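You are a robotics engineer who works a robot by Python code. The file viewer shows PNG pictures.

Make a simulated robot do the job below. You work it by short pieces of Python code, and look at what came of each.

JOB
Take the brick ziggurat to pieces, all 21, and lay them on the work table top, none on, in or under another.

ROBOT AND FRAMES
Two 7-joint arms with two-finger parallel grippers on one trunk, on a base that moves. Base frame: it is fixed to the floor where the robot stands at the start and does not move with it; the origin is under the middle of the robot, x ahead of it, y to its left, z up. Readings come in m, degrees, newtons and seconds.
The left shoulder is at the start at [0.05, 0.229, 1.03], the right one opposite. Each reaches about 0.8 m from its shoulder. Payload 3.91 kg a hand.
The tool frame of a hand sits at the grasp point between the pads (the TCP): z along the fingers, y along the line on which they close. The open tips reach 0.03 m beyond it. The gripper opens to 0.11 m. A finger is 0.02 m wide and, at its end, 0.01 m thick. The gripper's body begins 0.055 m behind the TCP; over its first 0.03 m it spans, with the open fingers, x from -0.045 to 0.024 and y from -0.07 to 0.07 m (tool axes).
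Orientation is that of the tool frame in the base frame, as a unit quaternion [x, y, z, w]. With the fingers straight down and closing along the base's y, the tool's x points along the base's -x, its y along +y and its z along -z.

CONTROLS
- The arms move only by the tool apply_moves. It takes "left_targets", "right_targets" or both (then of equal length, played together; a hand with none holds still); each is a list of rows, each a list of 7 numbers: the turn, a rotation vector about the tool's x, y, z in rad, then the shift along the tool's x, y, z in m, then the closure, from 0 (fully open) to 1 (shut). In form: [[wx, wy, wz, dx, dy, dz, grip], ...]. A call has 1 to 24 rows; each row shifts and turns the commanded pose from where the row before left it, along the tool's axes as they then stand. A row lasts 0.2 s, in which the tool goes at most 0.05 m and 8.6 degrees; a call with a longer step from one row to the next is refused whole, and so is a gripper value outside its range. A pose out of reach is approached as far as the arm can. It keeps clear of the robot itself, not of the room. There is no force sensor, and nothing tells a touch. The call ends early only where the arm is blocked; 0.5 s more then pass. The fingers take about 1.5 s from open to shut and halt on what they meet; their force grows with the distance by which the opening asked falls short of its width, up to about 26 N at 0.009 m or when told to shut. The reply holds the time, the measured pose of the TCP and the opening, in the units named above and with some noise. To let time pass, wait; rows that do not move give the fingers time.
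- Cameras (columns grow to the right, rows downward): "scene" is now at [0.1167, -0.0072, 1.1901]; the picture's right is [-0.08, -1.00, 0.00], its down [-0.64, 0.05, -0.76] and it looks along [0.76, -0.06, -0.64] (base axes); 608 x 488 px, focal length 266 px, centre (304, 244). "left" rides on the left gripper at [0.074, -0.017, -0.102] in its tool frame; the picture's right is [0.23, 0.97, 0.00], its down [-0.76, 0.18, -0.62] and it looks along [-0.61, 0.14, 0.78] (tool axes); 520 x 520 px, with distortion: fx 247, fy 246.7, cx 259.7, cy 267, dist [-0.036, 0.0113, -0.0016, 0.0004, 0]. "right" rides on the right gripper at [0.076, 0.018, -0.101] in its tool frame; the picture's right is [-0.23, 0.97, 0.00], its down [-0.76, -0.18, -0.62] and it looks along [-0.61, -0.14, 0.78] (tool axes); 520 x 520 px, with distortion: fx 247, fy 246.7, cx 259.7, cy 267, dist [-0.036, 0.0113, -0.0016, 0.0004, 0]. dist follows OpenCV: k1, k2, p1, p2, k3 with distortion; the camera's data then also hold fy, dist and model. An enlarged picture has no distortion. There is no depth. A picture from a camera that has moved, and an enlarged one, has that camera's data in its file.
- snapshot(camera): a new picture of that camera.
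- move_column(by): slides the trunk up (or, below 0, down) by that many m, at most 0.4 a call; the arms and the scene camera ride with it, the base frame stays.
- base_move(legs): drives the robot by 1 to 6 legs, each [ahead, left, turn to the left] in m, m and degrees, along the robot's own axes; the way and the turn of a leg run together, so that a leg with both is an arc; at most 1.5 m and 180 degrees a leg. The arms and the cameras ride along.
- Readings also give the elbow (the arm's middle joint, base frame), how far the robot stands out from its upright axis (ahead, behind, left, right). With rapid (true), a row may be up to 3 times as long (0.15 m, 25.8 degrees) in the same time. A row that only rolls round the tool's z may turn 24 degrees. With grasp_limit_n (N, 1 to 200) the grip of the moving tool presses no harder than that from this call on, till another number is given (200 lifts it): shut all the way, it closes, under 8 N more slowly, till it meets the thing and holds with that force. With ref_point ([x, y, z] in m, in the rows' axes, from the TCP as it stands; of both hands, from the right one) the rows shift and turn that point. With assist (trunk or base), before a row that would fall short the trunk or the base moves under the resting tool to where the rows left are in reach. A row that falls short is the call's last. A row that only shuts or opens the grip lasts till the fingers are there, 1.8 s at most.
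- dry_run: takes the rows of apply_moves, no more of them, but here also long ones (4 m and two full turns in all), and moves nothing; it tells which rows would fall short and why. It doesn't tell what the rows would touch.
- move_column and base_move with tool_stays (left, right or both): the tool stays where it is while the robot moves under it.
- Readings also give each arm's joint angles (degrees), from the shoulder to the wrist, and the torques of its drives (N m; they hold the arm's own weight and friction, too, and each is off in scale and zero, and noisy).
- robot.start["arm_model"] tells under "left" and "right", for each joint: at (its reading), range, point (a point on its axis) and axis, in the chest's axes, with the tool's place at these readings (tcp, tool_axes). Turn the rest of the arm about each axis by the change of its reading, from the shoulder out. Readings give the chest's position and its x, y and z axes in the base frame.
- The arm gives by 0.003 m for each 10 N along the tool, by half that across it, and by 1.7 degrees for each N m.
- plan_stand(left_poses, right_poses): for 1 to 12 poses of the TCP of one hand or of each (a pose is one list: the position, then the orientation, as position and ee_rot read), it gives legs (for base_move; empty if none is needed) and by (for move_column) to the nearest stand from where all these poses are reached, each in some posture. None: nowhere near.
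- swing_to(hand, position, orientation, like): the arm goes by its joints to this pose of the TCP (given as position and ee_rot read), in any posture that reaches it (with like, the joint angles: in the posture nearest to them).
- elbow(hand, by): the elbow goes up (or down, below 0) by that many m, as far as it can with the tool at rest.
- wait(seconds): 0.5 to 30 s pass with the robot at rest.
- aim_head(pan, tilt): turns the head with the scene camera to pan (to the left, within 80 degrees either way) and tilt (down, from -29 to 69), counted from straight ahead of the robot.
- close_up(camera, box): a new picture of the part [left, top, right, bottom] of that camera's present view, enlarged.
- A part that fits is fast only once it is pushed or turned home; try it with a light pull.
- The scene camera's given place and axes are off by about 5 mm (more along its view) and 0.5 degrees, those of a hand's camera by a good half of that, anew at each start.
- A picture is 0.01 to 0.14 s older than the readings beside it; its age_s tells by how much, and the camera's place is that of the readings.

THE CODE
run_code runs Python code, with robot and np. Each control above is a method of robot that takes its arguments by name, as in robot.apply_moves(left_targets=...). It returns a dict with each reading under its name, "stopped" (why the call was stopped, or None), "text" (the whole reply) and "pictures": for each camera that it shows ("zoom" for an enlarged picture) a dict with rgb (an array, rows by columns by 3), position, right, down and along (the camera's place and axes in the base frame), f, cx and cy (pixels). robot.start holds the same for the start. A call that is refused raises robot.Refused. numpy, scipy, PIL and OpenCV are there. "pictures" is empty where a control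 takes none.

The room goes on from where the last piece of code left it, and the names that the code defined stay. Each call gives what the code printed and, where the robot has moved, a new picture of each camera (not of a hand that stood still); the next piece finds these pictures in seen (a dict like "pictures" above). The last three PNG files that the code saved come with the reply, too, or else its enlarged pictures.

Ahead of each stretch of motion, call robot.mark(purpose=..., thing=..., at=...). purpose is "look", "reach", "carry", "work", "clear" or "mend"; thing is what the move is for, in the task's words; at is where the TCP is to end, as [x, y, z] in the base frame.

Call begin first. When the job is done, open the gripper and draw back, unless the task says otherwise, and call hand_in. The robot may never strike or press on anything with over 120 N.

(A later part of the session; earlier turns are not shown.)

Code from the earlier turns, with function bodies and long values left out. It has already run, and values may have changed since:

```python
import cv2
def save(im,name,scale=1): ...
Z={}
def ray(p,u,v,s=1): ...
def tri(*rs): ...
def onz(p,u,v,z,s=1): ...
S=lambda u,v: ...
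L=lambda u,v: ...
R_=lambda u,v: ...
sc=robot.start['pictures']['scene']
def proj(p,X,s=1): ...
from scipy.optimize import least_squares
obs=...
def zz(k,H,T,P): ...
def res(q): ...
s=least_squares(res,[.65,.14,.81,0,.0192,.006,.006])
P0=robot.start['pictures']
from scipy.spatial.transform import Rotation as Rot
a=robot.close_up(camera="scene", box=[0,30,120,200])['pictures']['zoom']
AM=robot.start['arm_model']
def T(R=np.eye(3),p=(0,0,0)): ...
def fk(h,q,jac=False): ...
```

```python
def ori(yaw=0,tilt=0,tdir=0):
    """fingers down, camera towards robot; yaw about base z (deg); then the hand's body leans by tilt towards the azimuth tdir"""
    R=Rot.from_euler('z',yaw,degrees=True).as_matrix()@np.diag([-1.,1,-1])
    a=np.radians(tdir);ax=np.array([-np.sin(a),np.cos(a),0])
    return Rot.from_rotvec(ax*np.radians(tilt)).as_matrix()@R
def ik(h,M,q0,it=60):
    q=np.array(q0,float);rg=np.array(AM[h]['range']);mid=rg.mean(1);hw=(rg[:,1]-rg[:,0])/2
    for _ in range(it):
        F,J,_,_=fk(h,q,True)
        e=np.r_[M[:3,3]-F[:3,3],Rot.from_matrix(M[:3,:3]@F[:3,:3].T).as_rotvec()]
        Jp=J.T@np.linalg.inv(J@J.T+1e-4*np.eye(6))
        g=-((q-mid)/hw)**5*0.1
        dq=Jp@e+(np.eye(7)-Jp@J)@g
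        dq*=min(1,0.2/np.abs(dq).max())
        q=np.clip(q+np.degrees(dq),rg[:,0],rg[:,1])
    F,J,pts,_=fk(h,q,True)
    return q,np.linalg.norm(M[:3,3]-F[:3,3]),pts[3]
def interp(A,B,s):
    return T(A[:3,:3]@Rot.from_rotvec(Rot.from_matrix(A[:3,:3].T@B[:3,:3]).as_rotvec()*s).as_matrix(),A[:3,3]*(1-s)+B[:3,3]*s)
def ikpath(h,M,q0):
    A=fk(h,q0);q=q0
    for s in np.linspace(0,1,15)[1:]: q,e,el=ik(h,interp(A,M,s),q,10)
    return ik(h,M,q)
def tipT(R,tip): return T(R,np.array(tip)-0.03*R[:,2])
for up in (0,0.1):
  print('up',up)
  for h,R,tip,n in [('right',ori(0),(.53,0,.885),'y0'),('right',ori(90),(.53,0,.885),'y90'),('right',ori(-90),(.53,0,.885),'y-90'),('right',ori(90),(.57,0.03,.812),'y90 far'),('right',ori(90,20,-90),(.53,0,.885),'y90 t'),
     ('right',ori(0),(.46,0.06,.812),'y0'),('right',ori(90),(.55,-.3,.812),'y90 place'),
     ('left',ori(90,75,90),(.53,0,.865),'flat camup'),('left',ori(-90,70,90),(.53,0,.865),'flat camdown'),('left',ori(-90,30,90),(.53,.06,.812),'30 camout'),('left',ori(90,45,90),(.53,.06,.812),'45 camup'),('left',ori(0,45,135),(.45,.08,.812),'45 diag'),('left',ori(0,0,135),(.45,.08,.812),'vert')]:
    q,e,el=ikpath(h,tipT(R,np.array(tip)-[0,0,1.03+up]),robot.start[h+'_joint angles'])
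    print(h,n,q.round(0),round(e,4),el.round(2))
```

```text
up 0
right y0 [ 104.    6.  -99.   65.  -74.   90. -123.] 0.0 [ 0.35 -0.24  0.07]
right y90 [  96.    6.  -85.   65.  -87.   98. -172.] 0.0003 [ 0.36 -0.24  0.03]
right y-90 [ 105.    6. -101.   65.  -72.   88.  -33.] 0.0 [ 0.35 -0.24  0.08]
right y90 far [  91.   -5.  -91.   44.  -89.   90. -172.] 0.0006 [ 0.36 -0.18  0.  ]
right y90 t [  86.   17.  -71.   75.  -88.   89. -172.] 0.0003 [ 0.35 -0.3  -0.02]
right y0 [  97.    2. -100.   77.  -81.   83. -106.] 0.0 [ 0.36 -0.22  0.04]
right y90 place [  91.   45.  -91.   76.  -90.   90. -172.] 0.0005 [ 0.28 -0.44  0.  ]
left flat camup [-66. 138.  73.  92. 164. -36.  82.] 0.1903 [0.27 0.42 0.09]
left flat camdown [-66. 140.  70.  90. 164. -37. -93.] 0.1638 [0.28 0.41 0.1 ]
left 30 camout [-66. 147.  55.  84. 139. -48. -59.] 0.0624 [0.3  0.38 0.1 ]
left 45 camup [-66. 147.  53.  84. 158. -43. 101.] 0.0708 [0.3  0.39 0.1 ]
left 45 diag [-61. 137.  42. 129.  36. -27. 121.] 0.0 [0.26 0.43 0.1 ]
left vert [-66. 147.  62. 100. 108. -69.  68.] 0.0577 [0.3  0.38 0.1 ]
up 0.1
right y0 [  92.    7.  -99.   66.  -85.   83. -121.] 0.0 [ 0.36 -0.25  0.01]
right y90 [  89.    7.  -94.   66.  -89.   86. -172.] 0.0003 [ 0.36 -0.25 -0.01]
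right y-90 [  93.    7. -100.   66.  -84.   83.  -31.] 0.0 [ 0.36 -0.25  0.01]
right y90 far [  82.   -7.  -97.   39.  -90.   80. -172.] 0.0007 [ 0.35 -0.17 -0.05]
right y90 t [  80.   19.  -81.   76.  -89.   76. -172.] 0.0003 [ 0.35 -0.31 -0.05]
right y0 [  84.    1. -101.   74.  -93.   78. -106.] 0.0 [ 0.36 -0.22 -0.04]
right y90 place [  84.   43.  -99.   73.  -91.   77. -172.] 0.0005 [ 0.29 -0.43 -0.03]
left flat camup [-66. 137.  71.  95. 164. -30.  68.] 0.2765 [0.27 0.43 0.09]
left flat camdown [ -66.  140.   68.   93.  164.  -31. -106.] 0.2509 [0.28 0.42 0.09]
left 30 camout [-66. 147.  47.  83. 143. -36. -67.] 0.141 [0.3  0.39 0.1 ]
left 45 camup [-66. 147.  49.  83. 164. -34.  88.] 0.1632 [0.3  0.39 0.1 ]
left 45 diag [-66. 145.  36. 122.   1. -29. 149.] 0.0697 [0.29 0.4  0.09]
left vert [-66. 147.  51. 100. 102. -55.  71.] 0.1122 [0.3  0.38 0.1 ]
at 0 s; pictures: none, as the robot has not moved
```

```python
for up in (0,0.08):
  print('up',up)
  for h,R,tip,n in [('left',ori(90,80,90),(.52,0.005,.865),'flat camup'),('left',ori(90,55,90),(.49,.085,.812),'55 camup'),('left',ori(90,20,90),(.54,.08,.812),'20 camup'),('left',ori(0,0,135),(.45,.07,.812),'vert'),('left',ori(0,0,135),(.57,.03,.812),'vert'),('left',ori(0,0,135),(.45,.3,.812),'vert place')]:
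    q,e,el=ik(h,tipT(R,np.array(tip)-[0,0,1.03+up]),[90,20,80,70,80,-80,60],200)
    print(h,n,q.round(0),round(e,4),el.round(2)+[0,0,1.03+up])
print(robot.dry_run(left_targets=[[0,0,0,-0.1,0,0.1,0]]))
```

```text
up 0
left flat camup [ 40.  20. -28.  82. 106. -71. 115.] 0.0 [0.25 0.33 0.82]
left 55 camup [ 47.  40. -44.  92. 103. -72. 123.] 0.0 [0.24 0.42 0.87]
left 20 camup [ 81.  30. -79.  79.  95. -81. 138.] 0.0 [0.33 0.37 0.99]
left vert [ 95.  26. -96.  98.  94. -85.  72.] 0.0 [0.34 0.35 1.05]
left vert [ 91.   7. -91.  56.  91. -90.  50.] 0.0 [0.36 0.25 1.03]
left vert place [ 91.  61. -91. 104.  90. -90.  43.] 0.0 [0.22 0.49 1.03]
up 0.08
left flat camup [ 34.  17. -26.  73. 105. -73. 103.] 0.0 [0.23 0.31 0.87]
left 55 camup [ 37.  35. -39.  86.  97. -72. 114.] 0.0 [0.22 0.39 0.91]
left 20 camup [ 65.  26. -66.  76.  79. -82. 134.] 0.0 [0.31 0.35 1.  ]
left vert [ 83.  26. -95.  96.  83. -83.  71.] 0.0 [0.34 0.35 1.07]
left vert [ 80.   6. -87.  54.  81. -86.  48.] 0.0 [0.36 0.24 1.06]
left vert place [ 74.  60. -84. 102.  81. -84.  43.] 0.0 [0.22 0.49 1.07]
{'stopped': None, 'text': 'every row is in reach', 'every row is in reach': '', 'pictures': {}}
at 0 s; pictures: scene
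```

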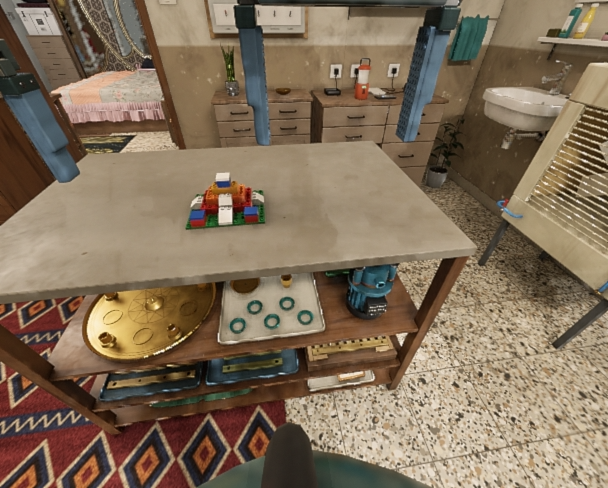

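```python
robot.mark(purpose="reach",thing="brick ziggurat",at=[0.742,0.146,0.92])
r=robot.base_move(legs=[[0.232,0.109,3.4]]);print(r['text'])
r=robot.move_column(by=0.10);print(r['text'])
```

```text
t: 6.5
left_position: [0.5791, 0.388, 1.1038]
left_ee_rot: [-0.028, 1.0, 0.001, -0.001]
left_width: 0.1102
left_joint angles: [-15.3, 138.3, 39.7, 100.6, 138.4, -94.1, 36.4]
left_joint torques: [6.77, 3.73, 3.48, -2.91, 0.04, -0.01, 0.0]
left_elbow: [0.3221, 0.5399, 1.2569]
right_position: [0.5691, 0.0782, 1.1438]
right_ee_rot: [-0.027, 1.0, 0.0, -0.001]
right_width: 0.1098
right_joint angles: [122.5, 19.1, -72.6, 89.3, -56.3, 115.2, -97.1]
right_joint torques: [8.45, 0.45, 6.17, -3.84, 0.03, -0.01, -0.01]
right_elbow: [0.5323, -0.1887, 1.1936]
trunk travel left (down, up): [-0.25, 0.253]
robot x, y, heading: [0.2203, 0.1125, 3.0]
stands out: [0.424, 0.295, 0.501, 0.379]
chest position: [0.2188, 0.1092, 1.0299]
chest axes: [[0.9985, 0.0544, 0.0], [-0.0544, 0.9985, 0.0], [0.0, 0.0, 1.0]]
head pan, tilt: [-4.7, 40.1]
stopped in leg 1: the robot was blocked (the scanner: something stands in the base's way); the commanded pose is now the measured one
t: 8.2
left_position: [0.5798, 0.3894, 1.2044]
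left_ee_rot: [-0.028, 1.0, 0.001, -0.001]
left_width: 0.1102
left_joint angles: [-15.3, 138.3, 39.7, 100.5, 138.5, -94.1, 36.4]
left_joint torques: [7.18, 4.05, 3.74, -3.17, 0.11, -0.11, -0.03]
left_elbow: [0.3221, 0.5372, 1.3587]
right_position: [0.5699, 0.0788, 1.2427]
right_ee_rot: [-0.026, 1.0, 0.0, 0.001]
right_width: 0.1098
right_joint angles: [122.5, 19.1, -72.7, 89.2, -56.3, 115.2, -97.2]
right_joint torques: [8.75, 0.22, 6.49, -3.99, 0.08, 0.07, -0.06]
right_elbow: [0.5313, -0.1868, 1.2942]
trunk travel left (down, up): [-0.35, 0.153]
robot x, y, heading: [0.2203, 0.1125, 3.0]
stands out: [0.424, 0.295, 0.5, 0.379]
chest position: [0.2177, 0.1092, 1.1291]
chest axes: [[0.9985, 0.0544, -0.0002], [-0.0544, 0.9985, 0.0], [0.0002, 0.0, 1.0]]
head pan, tilt: [-4.7, 40.1]
at 8 s; pictures: scene, right, left
```

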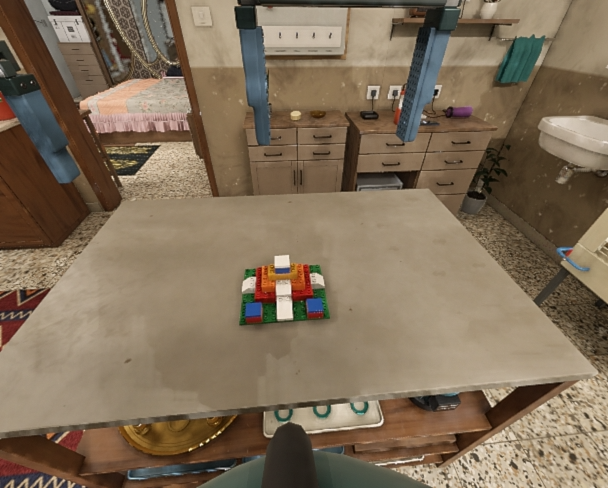

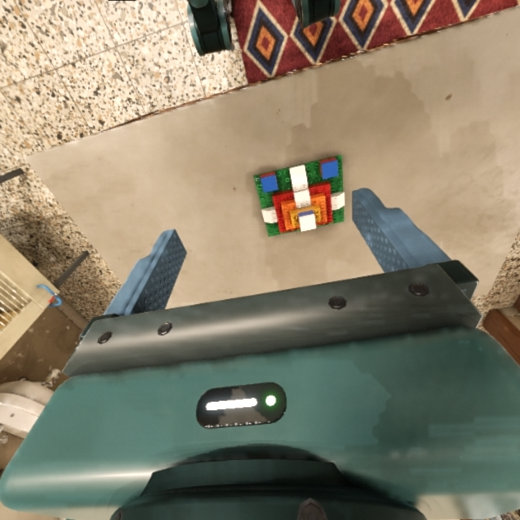

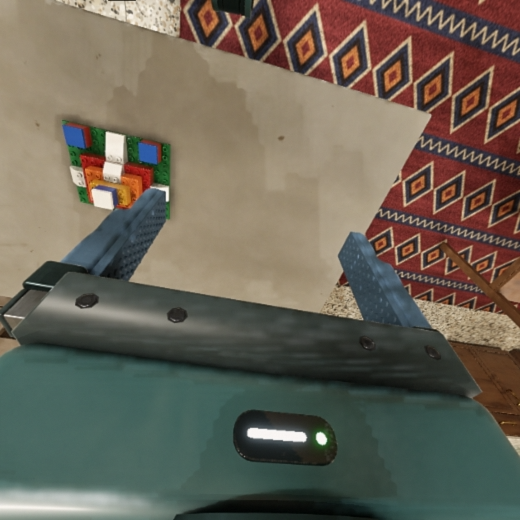

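```python
Z['s3']=robot.close_up(camera="scene", box=[234,248,336,330])['pictures']['zoom']
Z['r3']=robot.close_up(camera="right", box=[250,146,350,246])['pictures']['zoom']
Z['l3']=robot.close_up(camera="left", box=[60,112,176,228])['pictures']['zoom']
save(Z['s3'],'a.png',2);save(Z['r3'],'b.png',2);save(Z['l3'],'c.png',2)
for k in ('s3','r3','l3'): print({kk:v for kk,v in Z[k].items() if kk!='rgb'})
for i in range(4):
    r=robot.snapshot(camera='right');print({k:v for k,v in r.items() if k!='pictures'}, r['pictures']['right']['position'],r['pictures']['right']['along'])
```

```text
{'position': array([0.3352, 0.1085, 1.2894]), 'right': array([-0.0276, -0.9996,  0.    ]), 'down': array([-0.6445,  0.0178, -0.7644]), 'along': array([ 0.7641, -0.0211, -0.6448]), 'f': 1583.5, 'cx': 417.1, 'cy': -23.8, 'age_s': 0.104}
{'position': array([0.4933, 0.0913, 1.3449]), 'right': array([ 0.1747,  0.9846, -0.0002]), 'down': array([ 0.7705, -0.1366,  0.6226]), 'along': array([ 0.613 , -0.1089, -0.7826]), 'f': 1268.9, 'cx': 50.7, 'cy': 628.0, 'age_s': 0.095}
{'position': array([0.5065, 0.368 , 1.3066]), 'right': array([-0.2794,  0.9602, -0.0009]), 'down': array([0.751 , 0.2191, 0.6228]), 'along': array([ 0.5982,  0.1733, -0.7823]), 'f': 1063.8, 'cx': 882.4, 'cy': 686.0, 'age_s': 0.098}
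{'stopped': None, 'text': 'taken', 'taken': ''} [0.4933 0.0913 1.3449] [ 0.613  -0.1089 -0.7826]
{'stopped': None, 'text': 'taken', 'taken': ''} [0.4933 0.0913 1.3449] [ 0.613  -0.1089 -0.7826]
{'stopped': None, 'text': 'taken', 'taken': ''} [0.4933 0.0913 1.3449] [ 0.613  -0.1089 -0.7826]
{'stopped': None, 'text': 'taken', 'taken': ''} [0.4933 0.0913 1.3449] [ 0.613  -0.1089 -0.7826]
at 8 s; pictures: a.png, b.png, c.png
```

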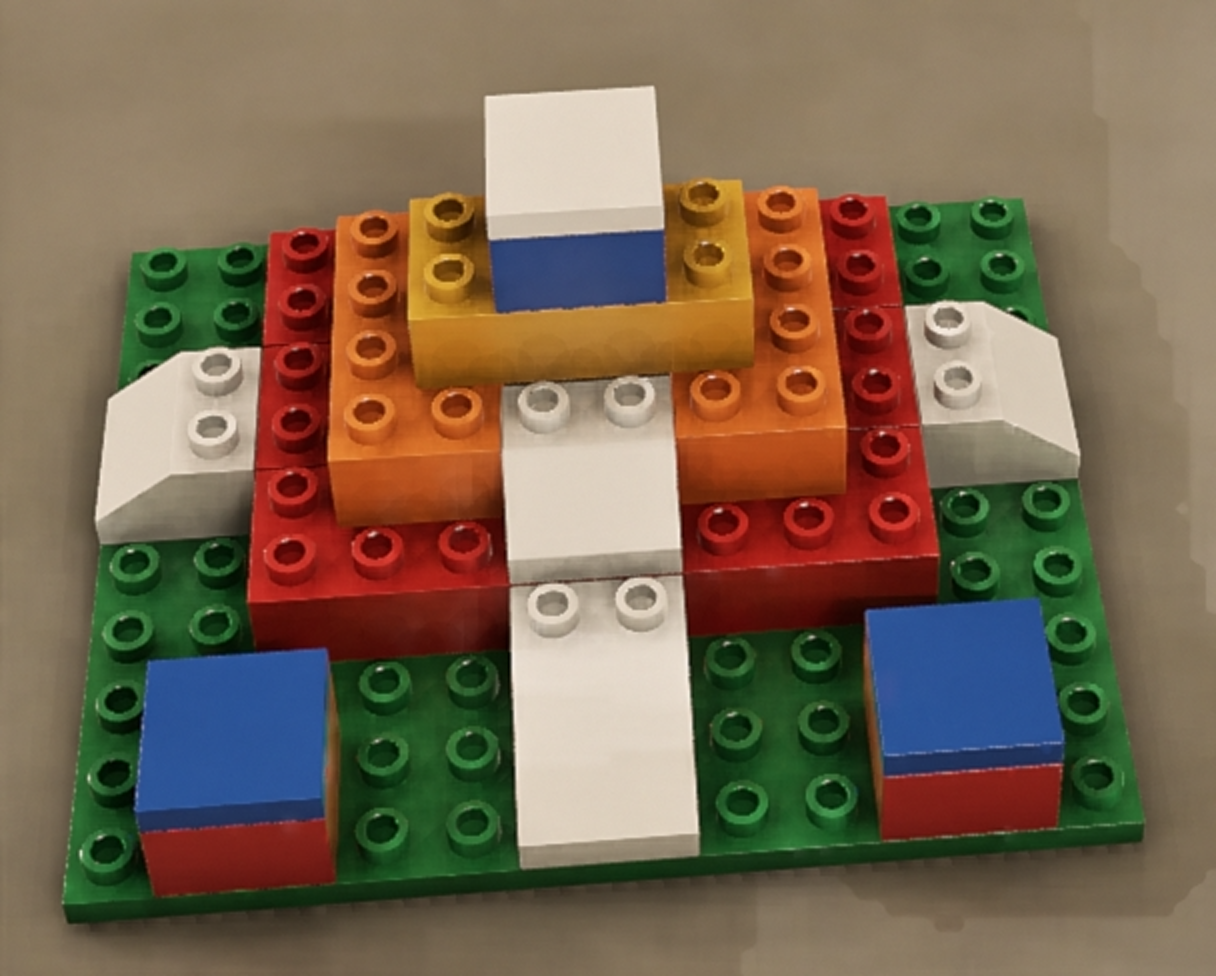

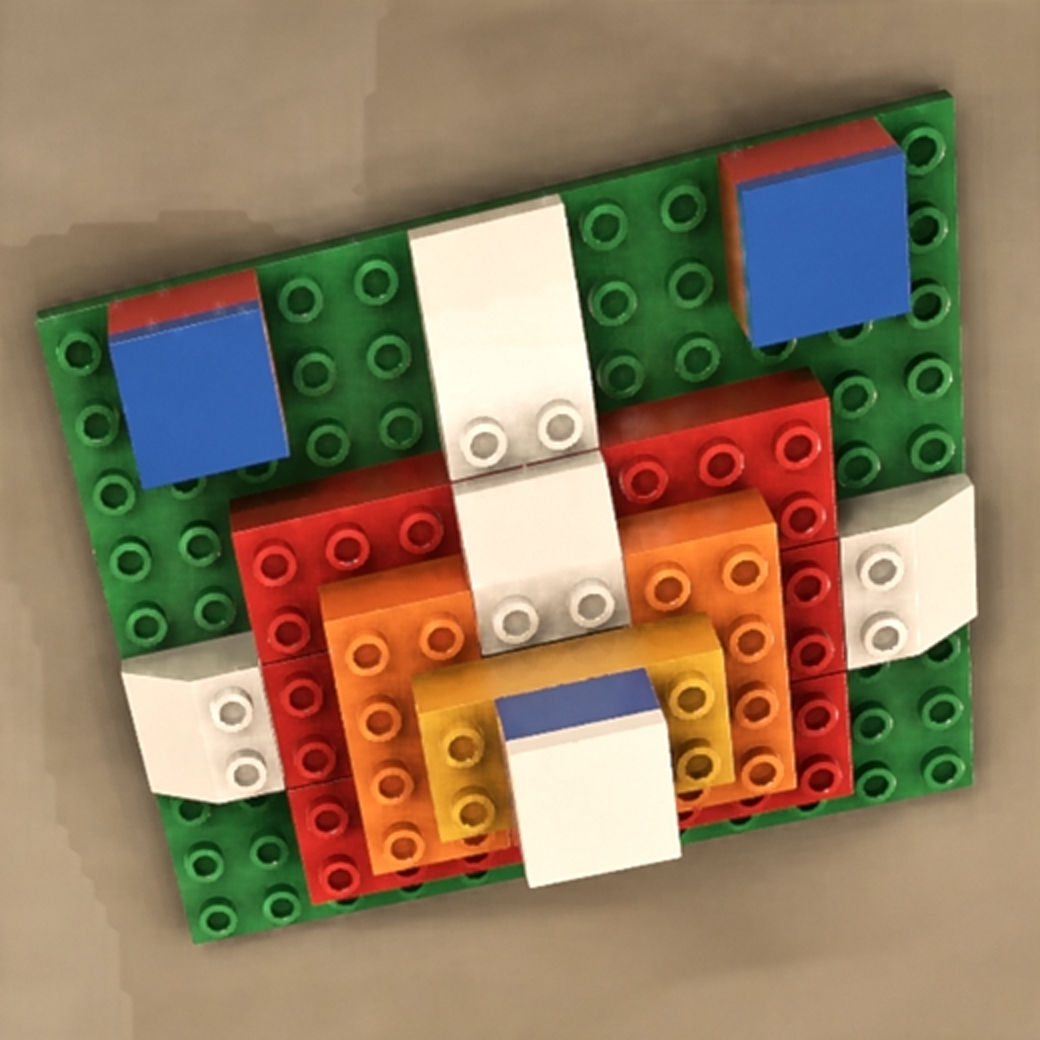

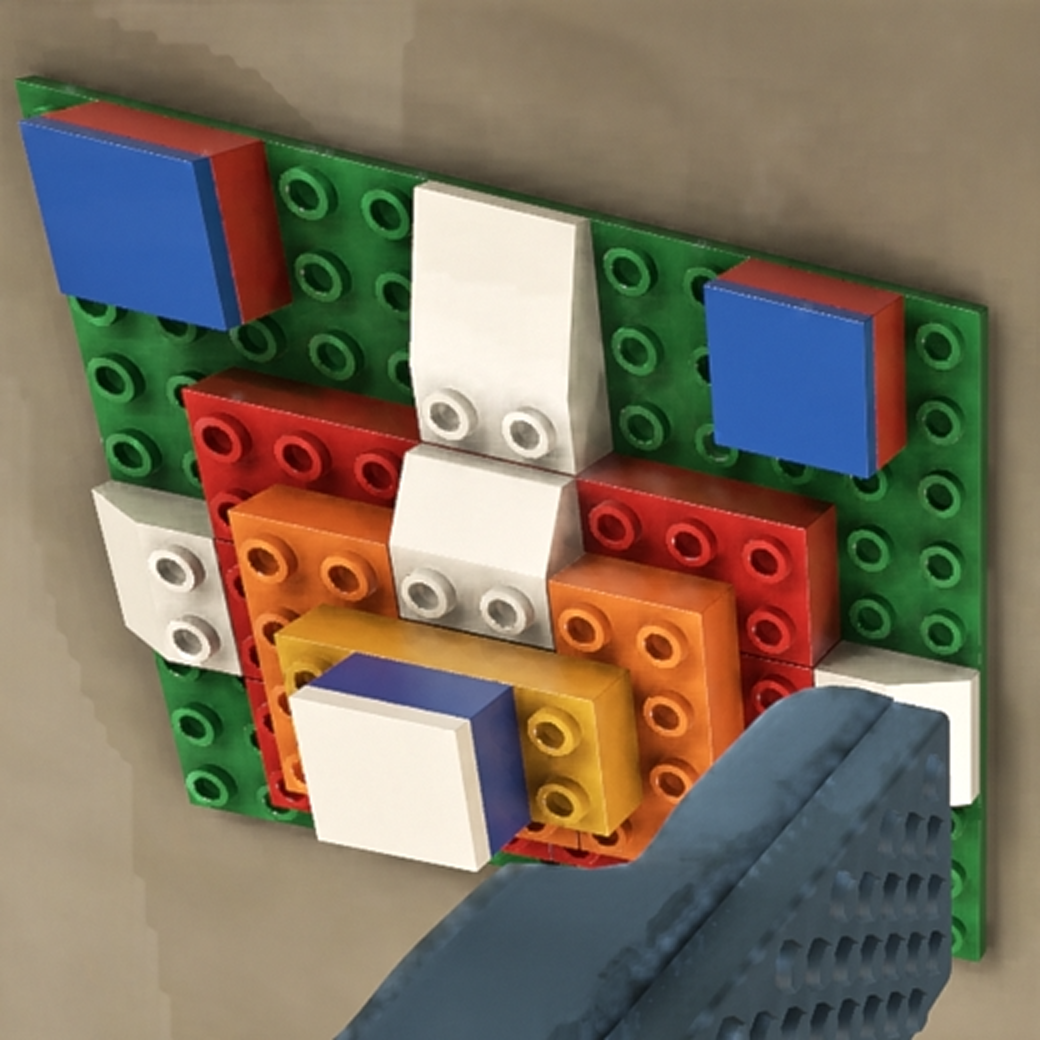

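```python
from scipy.spatial import ConvexHull
from scipy.ndimage import map_coordinates, gaussian_filter
U=.016;H=.0192;TH=.0064;LIP=.0058;G=.0001
def XY(i,j): return np.array([(j-5)*U,(6-i)*U])
PIECES={ # i0,i1,j0,j1,z0,z1,slope side
'plate':(0,12,0,10,-TH,0,None),
'rFL':(2,6,3,5,0,H,None),'rFR':(6,10,3,5,0,H,None),'rML':(2,6,5,7,0,H,None),'rMR':(6,10,5,7,0,H,None),'rBL':(2,6,7,9,0,H,None),'rBR':(6,10,7,9,0,H,None),
'sF':(5,7,0,3,0,H,'F'),'sL':(0,2,5,7,0,H,'L'),'sR':(10,12,5,7,0,H,'R'),
'twL':(1,3,0,2,0,H,None),'twR':(9,11,0,2,0,H,None),'tiL':(1,3,0,2,H,H+TH,'T'),'tiR':(9,11,0,2,H,H+TH,'T'),
'oL':(3,5,4,8,H,2*H,None),'oR':(7,9,4,8,H,2*H,None),'oM':(5,7,5,8,H,2*H,None),'sU':(5,7,3,5,H,2*H,'F'),
'yel':(4,8,5,7,2*H,3*H,None),'blue':(5,7,5,7,3*H,4*H,None),'tiW':(5,7,5,7,4*H,4*H+TH,'T')}
def solid(V):
    V=np.array(V);h=ConvexHull(V);eq=[]
    for e in h.equations:
        if not any(np.allclose(e,x,atol=1e-7) for x in eq): eq.append(e)
    eq=np.array(eq);on=np.abs(V@eq[:,:3].T+eq[:,3])<1e-7
    ed=[(V[a],V[b]) for a in range(len(V)) for b in range(a) if (on[a]&on[b]).sum()>=2]
    return dict(V=V,eq=eq,ed=ed)
def mk(n):
    i0,i1,j0,j1,z0,z1,s=PIECES[n];x0,y1=XY(i0,j0)+[G,-G];x1,y0=XY(i1,j1)+[-G,G]
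    def rect(a,b,c,d,z): return [(x,y,z) for x in(a,b) for y in(c,d)]
    V=rect(x0,x1,y0,y1,z0);st=[(i,j) for i in range(i0,i1) for j in range(j0,j1)]
    if s=='F': V+=rect(x1-U,x1,y0,y1,z1)+[(x0,y0,z0+LIP),(x0,y1,z0+LIP)];st=[a for a in st if a[1]==j1-1]
    elif s=='L': V+=rect(x0,x1,y0,y0+U,z1)+[(x0,y1,z0+LIP),(x1,y1,z0+LIP)];st=[a for a in st if a[0]==i1-1]
    elif s=='R': V+=rect(x0,x1,y1-U,y1,z1)+[(x0,y0,z0+LIP),(x1,y0,z0+LIP)];st=[a for a in st if a[0]==i0]
    else: V+=rect(x0,x1,y0,y1,z1)
    if s=='T': st=[]
    d=solid(V);d['studs']=np.array([[*XY(i+.5,j+.5),z1] for i,j in st]).reshape(-1,3);d['c']=np.array([(x0+x1)/2,(y0+y1)/2,z0]);d['size']=np.array([x1-x0,y1-y0,z1-z0]);return d
SOL={n:mk(n) for n in PIECES}
ON=list(PIECES)
def box(x0,x1,y0,y1,z0,z1): return solid([(x,y,z) for x in(x0,x1) for y in(y0,y1) for z in(z0,z1)])
def hidden(P,c,eqs):
    D=c-P;hid=np.zeros(len(P),bool);Ln=np.linalg.norm(D,axis=1)
    for eq in eqs:
        a=P@eq[:,:3].T+eq[:,3]+2e-5;b=D@eq[:,:3].T
        with np.errstate(divide='ignore',invalid='ignore'): t=-a/b
        t0=np.where(b<0,t,-np.inf).max(1);t1=np.where(b>0,t,np.inf).min(1)
        t0=np.maximum(t0,0);t1=np.minimum(t1,1)
        hid|=(t1-t0)*Ln>2e-4
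    return hid
SH=.0045;SR=.0047
def samples(names,step=.003):
    P=[];D=[]
    for n in names:
        for a,b in SOL[n]['ed']:
            Ln=np.linalg.norm(b-a);k=max(1,int((Ln-.002)/step))
            for s in (np.arange(k)+.5)/k: P.append(a+(b-a)*(0.001+s*(Ln-.002))/Ln);D.append((b-a)/Ln)
    return np.array(P),np.array(D)
def occl(names):
    eqs=[SOL[n]['eq'] for n in names]
    an=np.arange(6)*np.pi/3
    for n in names:
        for s in SOL[n]['studs']:
            if any(((s+[0,0,.002])@SOL[m]['eq'][:,:3].T+SOL[m]['eq'][:,3]<0).all() for m in names): continue
            nn=np.r_[np.c_[np.cos(an),np.sin(an),0*an],[[0,0,1],[0,0,-1]]];dd=np.r_[[SR+.0004]*6,SH+.0003,0]
            eqs.append(np.c_[nn,-(nn@s)-dd])
    return eqs
def camT(p): 
    R=np.c_[p['right'],p['down'],p['along']];u,_,v=np.linalg.svd(R);return T(u@v,p['position'])
def withT(p,M):
    q=dict(p);q.update(position=M[:3,3],right=M[:3,0],down=M[:3,1],along=M[:3,2]);return q
def dT(x): return T(Rot.from_rotvec(x[3:6]).as_matrix(),x[:3])
inv=np.linalg.inv
def tr(M,P): return np.asarray(P)@M[:3,:3].T+M[:3,3]
def pnp(p,pts,s=2):
    X=np.array([[*XY(i,j),z] for (i,j,z),_ in pts]);uv=np.array([u for _,u in pts],float)
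    C0=inv(W)@camT(p)
    o=least_squares(lambda x:(proj(withT(p,dT(x)@C0),X,s)-uv).ravel(),np.zeros(6))
    return dT(o.x)@C0,np.sqrt(np.mean(o.fun**2))
def edgefit(p,C,names=None,extra=[],ranges=(8,4,2.5,2),fitnames=None,verbose=True):
    names=names or ON
    P,D=samples(fitnames or names);eqs=occl(names)+list(extra)
    img=gaussian_filter(p['rgb'].astype(float),(0.7,0.7,0));hh,ww=img.shape[:2]
    v=~hidden(P,C[:3,3],eqs);P=P[v];D=D[v]
    for rg in ranges:
        q=withT(p,C);uv=proj(q,P);t=proj(q,P+D*1e-4)-uv;t/=np.linalg.norm(t,axis=1)[:,None];n=np.c_[-t[:,1],t[:,0]]
        ok=(uv[:,0]>10)&(uv[:,0]<ww-10)&(uv[:,1]>10)&(uv[:,1]<hh-10)&(((P-C[:3,3])@C[:3,2])>0.02)
        ss=np.arange(-rg-.5,rg+.51,.25)
        pr=0
        for o in (-1.5,0,1.5):
            xy=uv[:,None]+ss[None,:,None]*n[:,None]+o*t[:,None]
            pr=pr+np.stack([map_coordinates(img[...,c],[xy[...,1],xy[...,0]],order=1) for c in range(3)],-1)/3
        g=np.linalg.norm(pr[:,4:]-pr[:,:-4],axis=-1);s2=ss[2:-2]
        k=(g*np.exp(-(s2/rg/1.3)**2/2)).argmax(1);gm=g[np.arange(len(k)),k]
        ok&=(gm>9)&(k>0)&(k<len(s2)-1)
        wv=np.clip(g-0.6*gm[:,None],0,None)*(np.abs(s2[None]-s2[k][:,None])<1.6);off=(wv*s2).sum(1)/(wv.sum(1)+1e-9)
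        tg=(uv+off[:,None]*n)[ok];Pn=P[ok];nn=n[ok];w=np.clip(gm[ok]/30,0,1)
        o=least_squares(lambda x:w*((proj(withT(p,dT(x)@C),Pn)-tg)*nn).sum(1),np.zeros(6),loss='cauchy',f_scale=max(.4,rg/5),x_scale=[1e-3]*3+[1e-2]*3)
        C=dT(o.x)@C
    if verbose: print('edges',ok.sum(),'of',len(P),'med',np.median(np.abs(o.fun)).round(2))
    edgefit.last=(p,Pn,tg,nn,w)
    return C
def overlay(p,C,name,names=None,s=2,extraP=None):
    names=names or ON
    P,D=samples(names,.0015);P=P[~hidden(P,C[:3,3],occl(names))]
    a=cv2.resize(p['rgb'],None,fx=s,fy=s,interpolation=cv2.INTER_CUBIC)
    for u in proj(withT(p,C),P,s): cv2.circle(a,(int(u[0]*8),int(u[1]*8)),8,(0,255,255),-1,cv2.LINE_AA,3)
    if extraP is not None:
        for u in proj(withT(p,C),extraP,s): cv2.circle(a,(int(u[0]*8),int(u[1]*8)),10,(255,0,255),-1,cv2.LINE_AA,3)
    save(a,name)
W=T(Rot.from_euler('z',3.3,degrees=True).as_matrix(),[0.74,0.145,0.808])
t4=4*H+TH;t1=H+TH
CM={}
CM['s3'],e=pnp(Z['s3'],[((0,0,0),(64,905)),((12,0,0),(1143,823)),((12,10,0),(1024,198)),((0,10,0),(132,253)),((5,7,t4),(485,97)),((7,7,t4),(654,87)),((7,5,t4),(663,204)),((5,5,t4),(487,214))]);print(e)
CM['r3'],e=pnp(Z['r3'],[((0,0,0),(953,98)),((12,0,0),(36,320)),((12,10,0),(192,943)),((0,10,0),(972,783)),((5,7,t4),(681,856)),((7,7,t4),(529,887)),((7,5,t4),(508,754)),((5,5,t4),(665,722))]);print(e)
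CM['l3'],e=pnp(Z['l3'],[((0,0,0),(979,311)),((12,0,0),(16,80)),((12,10,0),(190,803)),((0,10,0),(979,961)),((5,7,t4),(476,871)),((7,7,t4),(317,840)),((7,5,t4),(290,693)),((5,5,t4),(456,729))]);print(e)
CM['s'],e=pnp(Z['s'],[((0,0,0),(90,825)),((12,0,0),(1060,750)),((12,10,0),(1035,372)),((0,10,0),(217,422)),((5,7,t4),(473,163)),((7,7,t4),(625,155)),((7,5,t4),(617,223)),((5,5,t4),(458,231))]);print(e)
for k,f in zip(('s3','r3','l3','s'),'abcd'):
    CM[k]=edgefit(Z[k],CM[k],ranges=(4,2.5,2))
    Wk=camT(Z[k])@inv(CM[k]);print(k,Wk[:3,3],Rot.from_matrix(Wk[:3,:3]).as_euler('xyz',degrees=True))
    if k!='s':overlay(Z[k],CM[k],f+'.png')
```

```text
1.3101156105481924
0.6937344566978342
1.0448494559072585
1.0617694824539927
edges 964 of 1015 med 0.32
s3 [0.7406 0.1445 0.8049] [0.3728 0.0225 3.7162]
edges 1209 of 1252 med 0.27
r3 [0.7426 0.1461 0.7972] [0.0655 0.3557 3.4325]
edges 1150 of 1331 med 0.31
l3 [0.7418 0.1433 0.8047] [0.2206 0.2229 3.1843]
edges 1064 of 1137 med 0.25
s [0.7406 0.146  0.8058] [0.3075 0.0152 3.6945]
at 8 s; pictures: a.png, b.png, c.png
```

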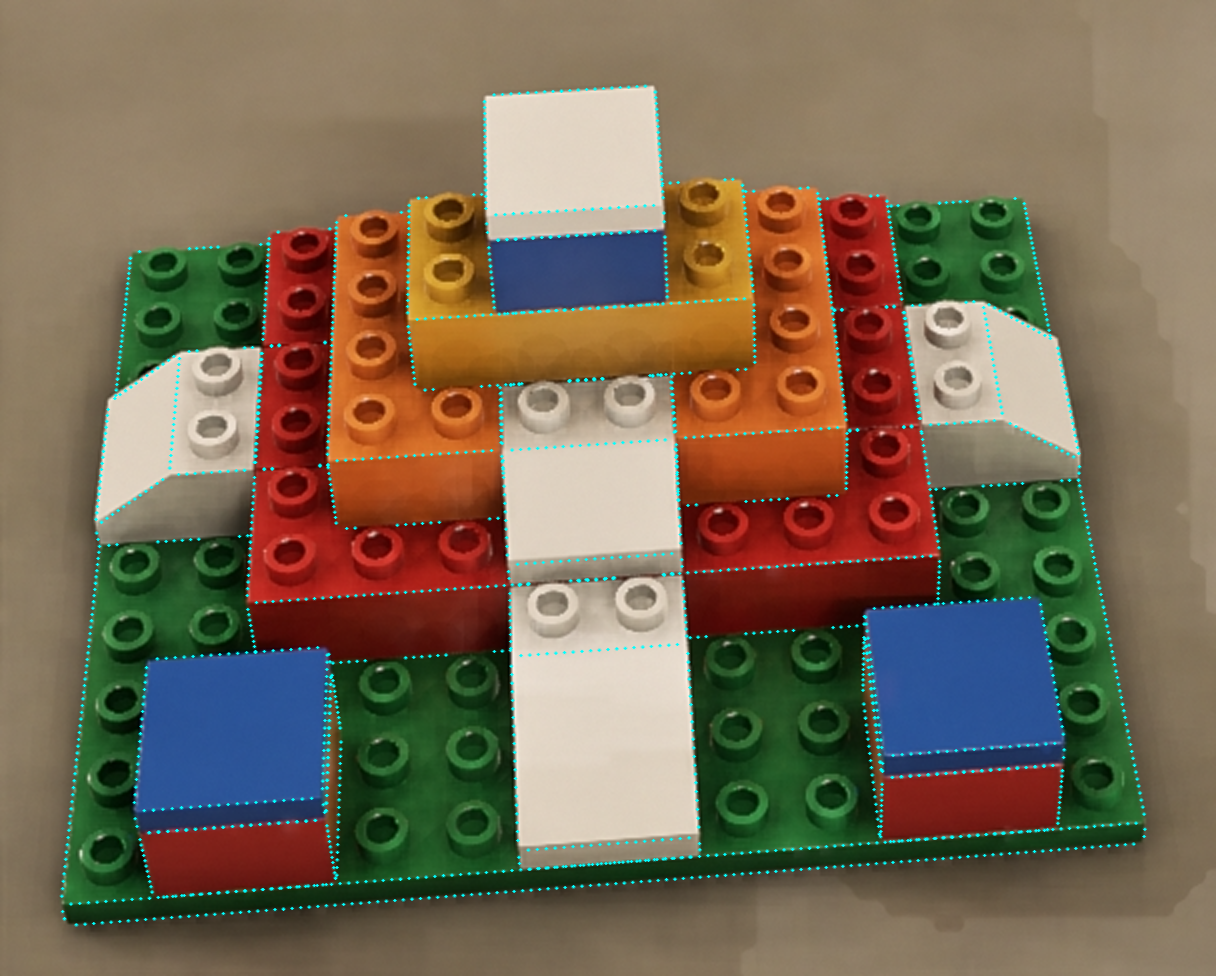

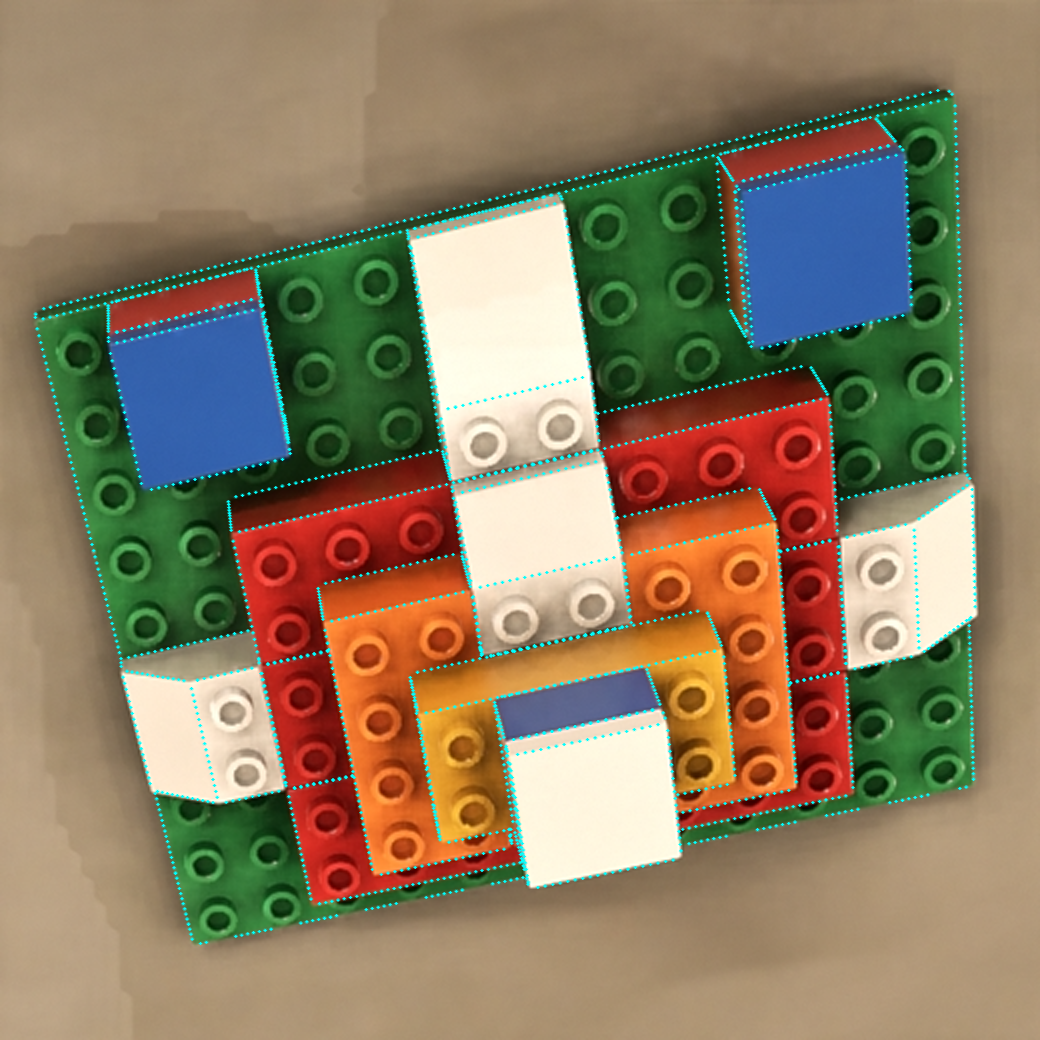

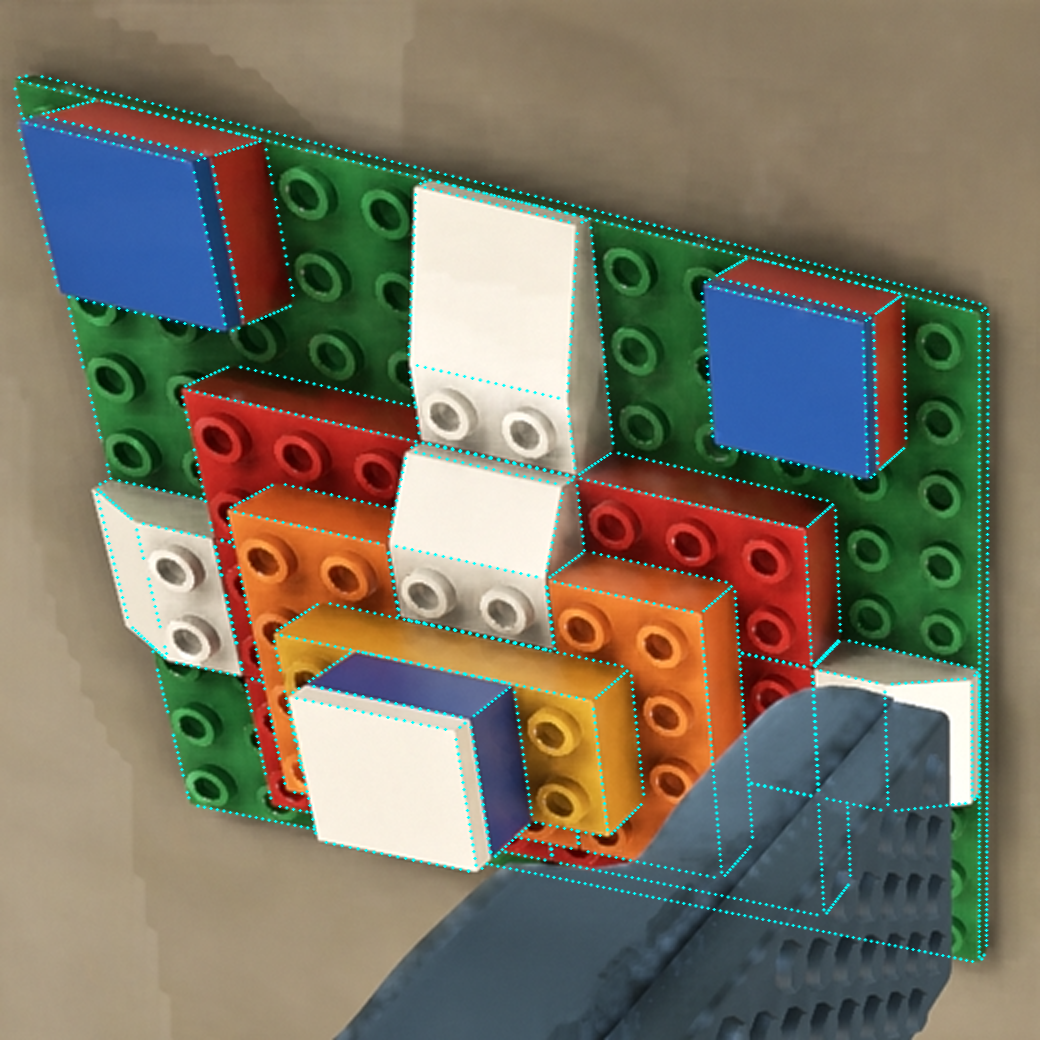

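```python
def poseT(r,h): return T(Rot.from_quat(r[h+'_ee_rot']).as_matrix(),r[h+'_position'])
LAST=r0=None
st=robot.start
rr={'left_position':[0.5798,0.3894,1.2044],'left_ee_rot':[-0.028,1.0,0.001,-0.001],'right_position':[0.5699,0.0788,1.2427],'right_ee_rot':[-0.026,1.0,0.0,0.001]}
for h,k in (('left','l3'),('right','r3')):
    for A,B in ((poseT(st,h),camT(P0[h])),(poseT(rr,h),camT(Z[k]))):
        X=inv(A)@B;print(h,X[:3,3],X[:3,:3].T.ravel())
HE0={h:inv(poseT(st,h))@camT(P0[h]) for h in ('left','right')}
def padpts(w):
    o=[]
    for sg in (-1,1):
        for z in np.arange(-.02,.0301,.002): o+=[(-.01,sg*w/2,z),(.01,sg*w/2,z)]
        for x in np.arange(-.01,.0101,.002): o+=[(x,sg*w/2,.03)]
        for y in np.arange(0,.0101,.002): o+=[(.01,sg*(w/2+y),.03)]
    return np.array(o)
def dots(p,C,P,s=2,a=None,col=(255,0,255)):
    if a is None:a=cv2.resize(p['rgb'],None,fx=s,fy=s,interpolation=cv2.INTER_CUBIC)
    for u in proj(withT(p,C),P,s): cv2.circle(a,(int(u[0]*8),int(u[1]*8)),12,col,-1,cv2.LINE_AA,3)
    return a
F={}
F['r1']=robot.close_up(camera="right", box=[125,215,212,302])['pictures']['zoom']
F['r2']=robot.close_up(camera="right", box=[335,175,422,262])['pictures']['zoom']
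F['l1']=robot.close_up(camera="left", box=[95,175,182,262])['pictures']['zoom']
F['l2']=robot.close_up(camera="left", box=[320,218,407,305])['pictures']['zoom']
save(np.hstack([dots(F[k],HE0['right'],padpts(.11)) for k in('r1','r2')]),'a.png')
save(np.hstack([dots(F[k],HE0['left'],padpts(.11)) for k in('l1','l2')]),'b.png')
```

```text
left [ 0.0741 -0.0187 -0.1036] [ 0.2271  0.9739  0.0005 -0.7607  0.1777 -0.6243 -0.608   0.1414  0.7812]
left [ 0.0746 -0.0171 -0.1021] [ 0.2252  0.9743  0.0033 -0.7609  0.178  -0.624  -0.6085  0.138   0.7815]
right [ 0.0763  0.0176 -0.1005] [-0.2281  0.9736 -0.0005 -0.7607 -0.1785 -0.6241 -0.6077 -0.142   0.7814]
right [ 0.0756  0.0165 -0.1024] [-0.2256  0.9742  0.0006 -0.7636 -0.1765 -0.6211 -0.6049 -0.1406  0.7838]
at 8 s; pictures: none, as the robot has not moved
```

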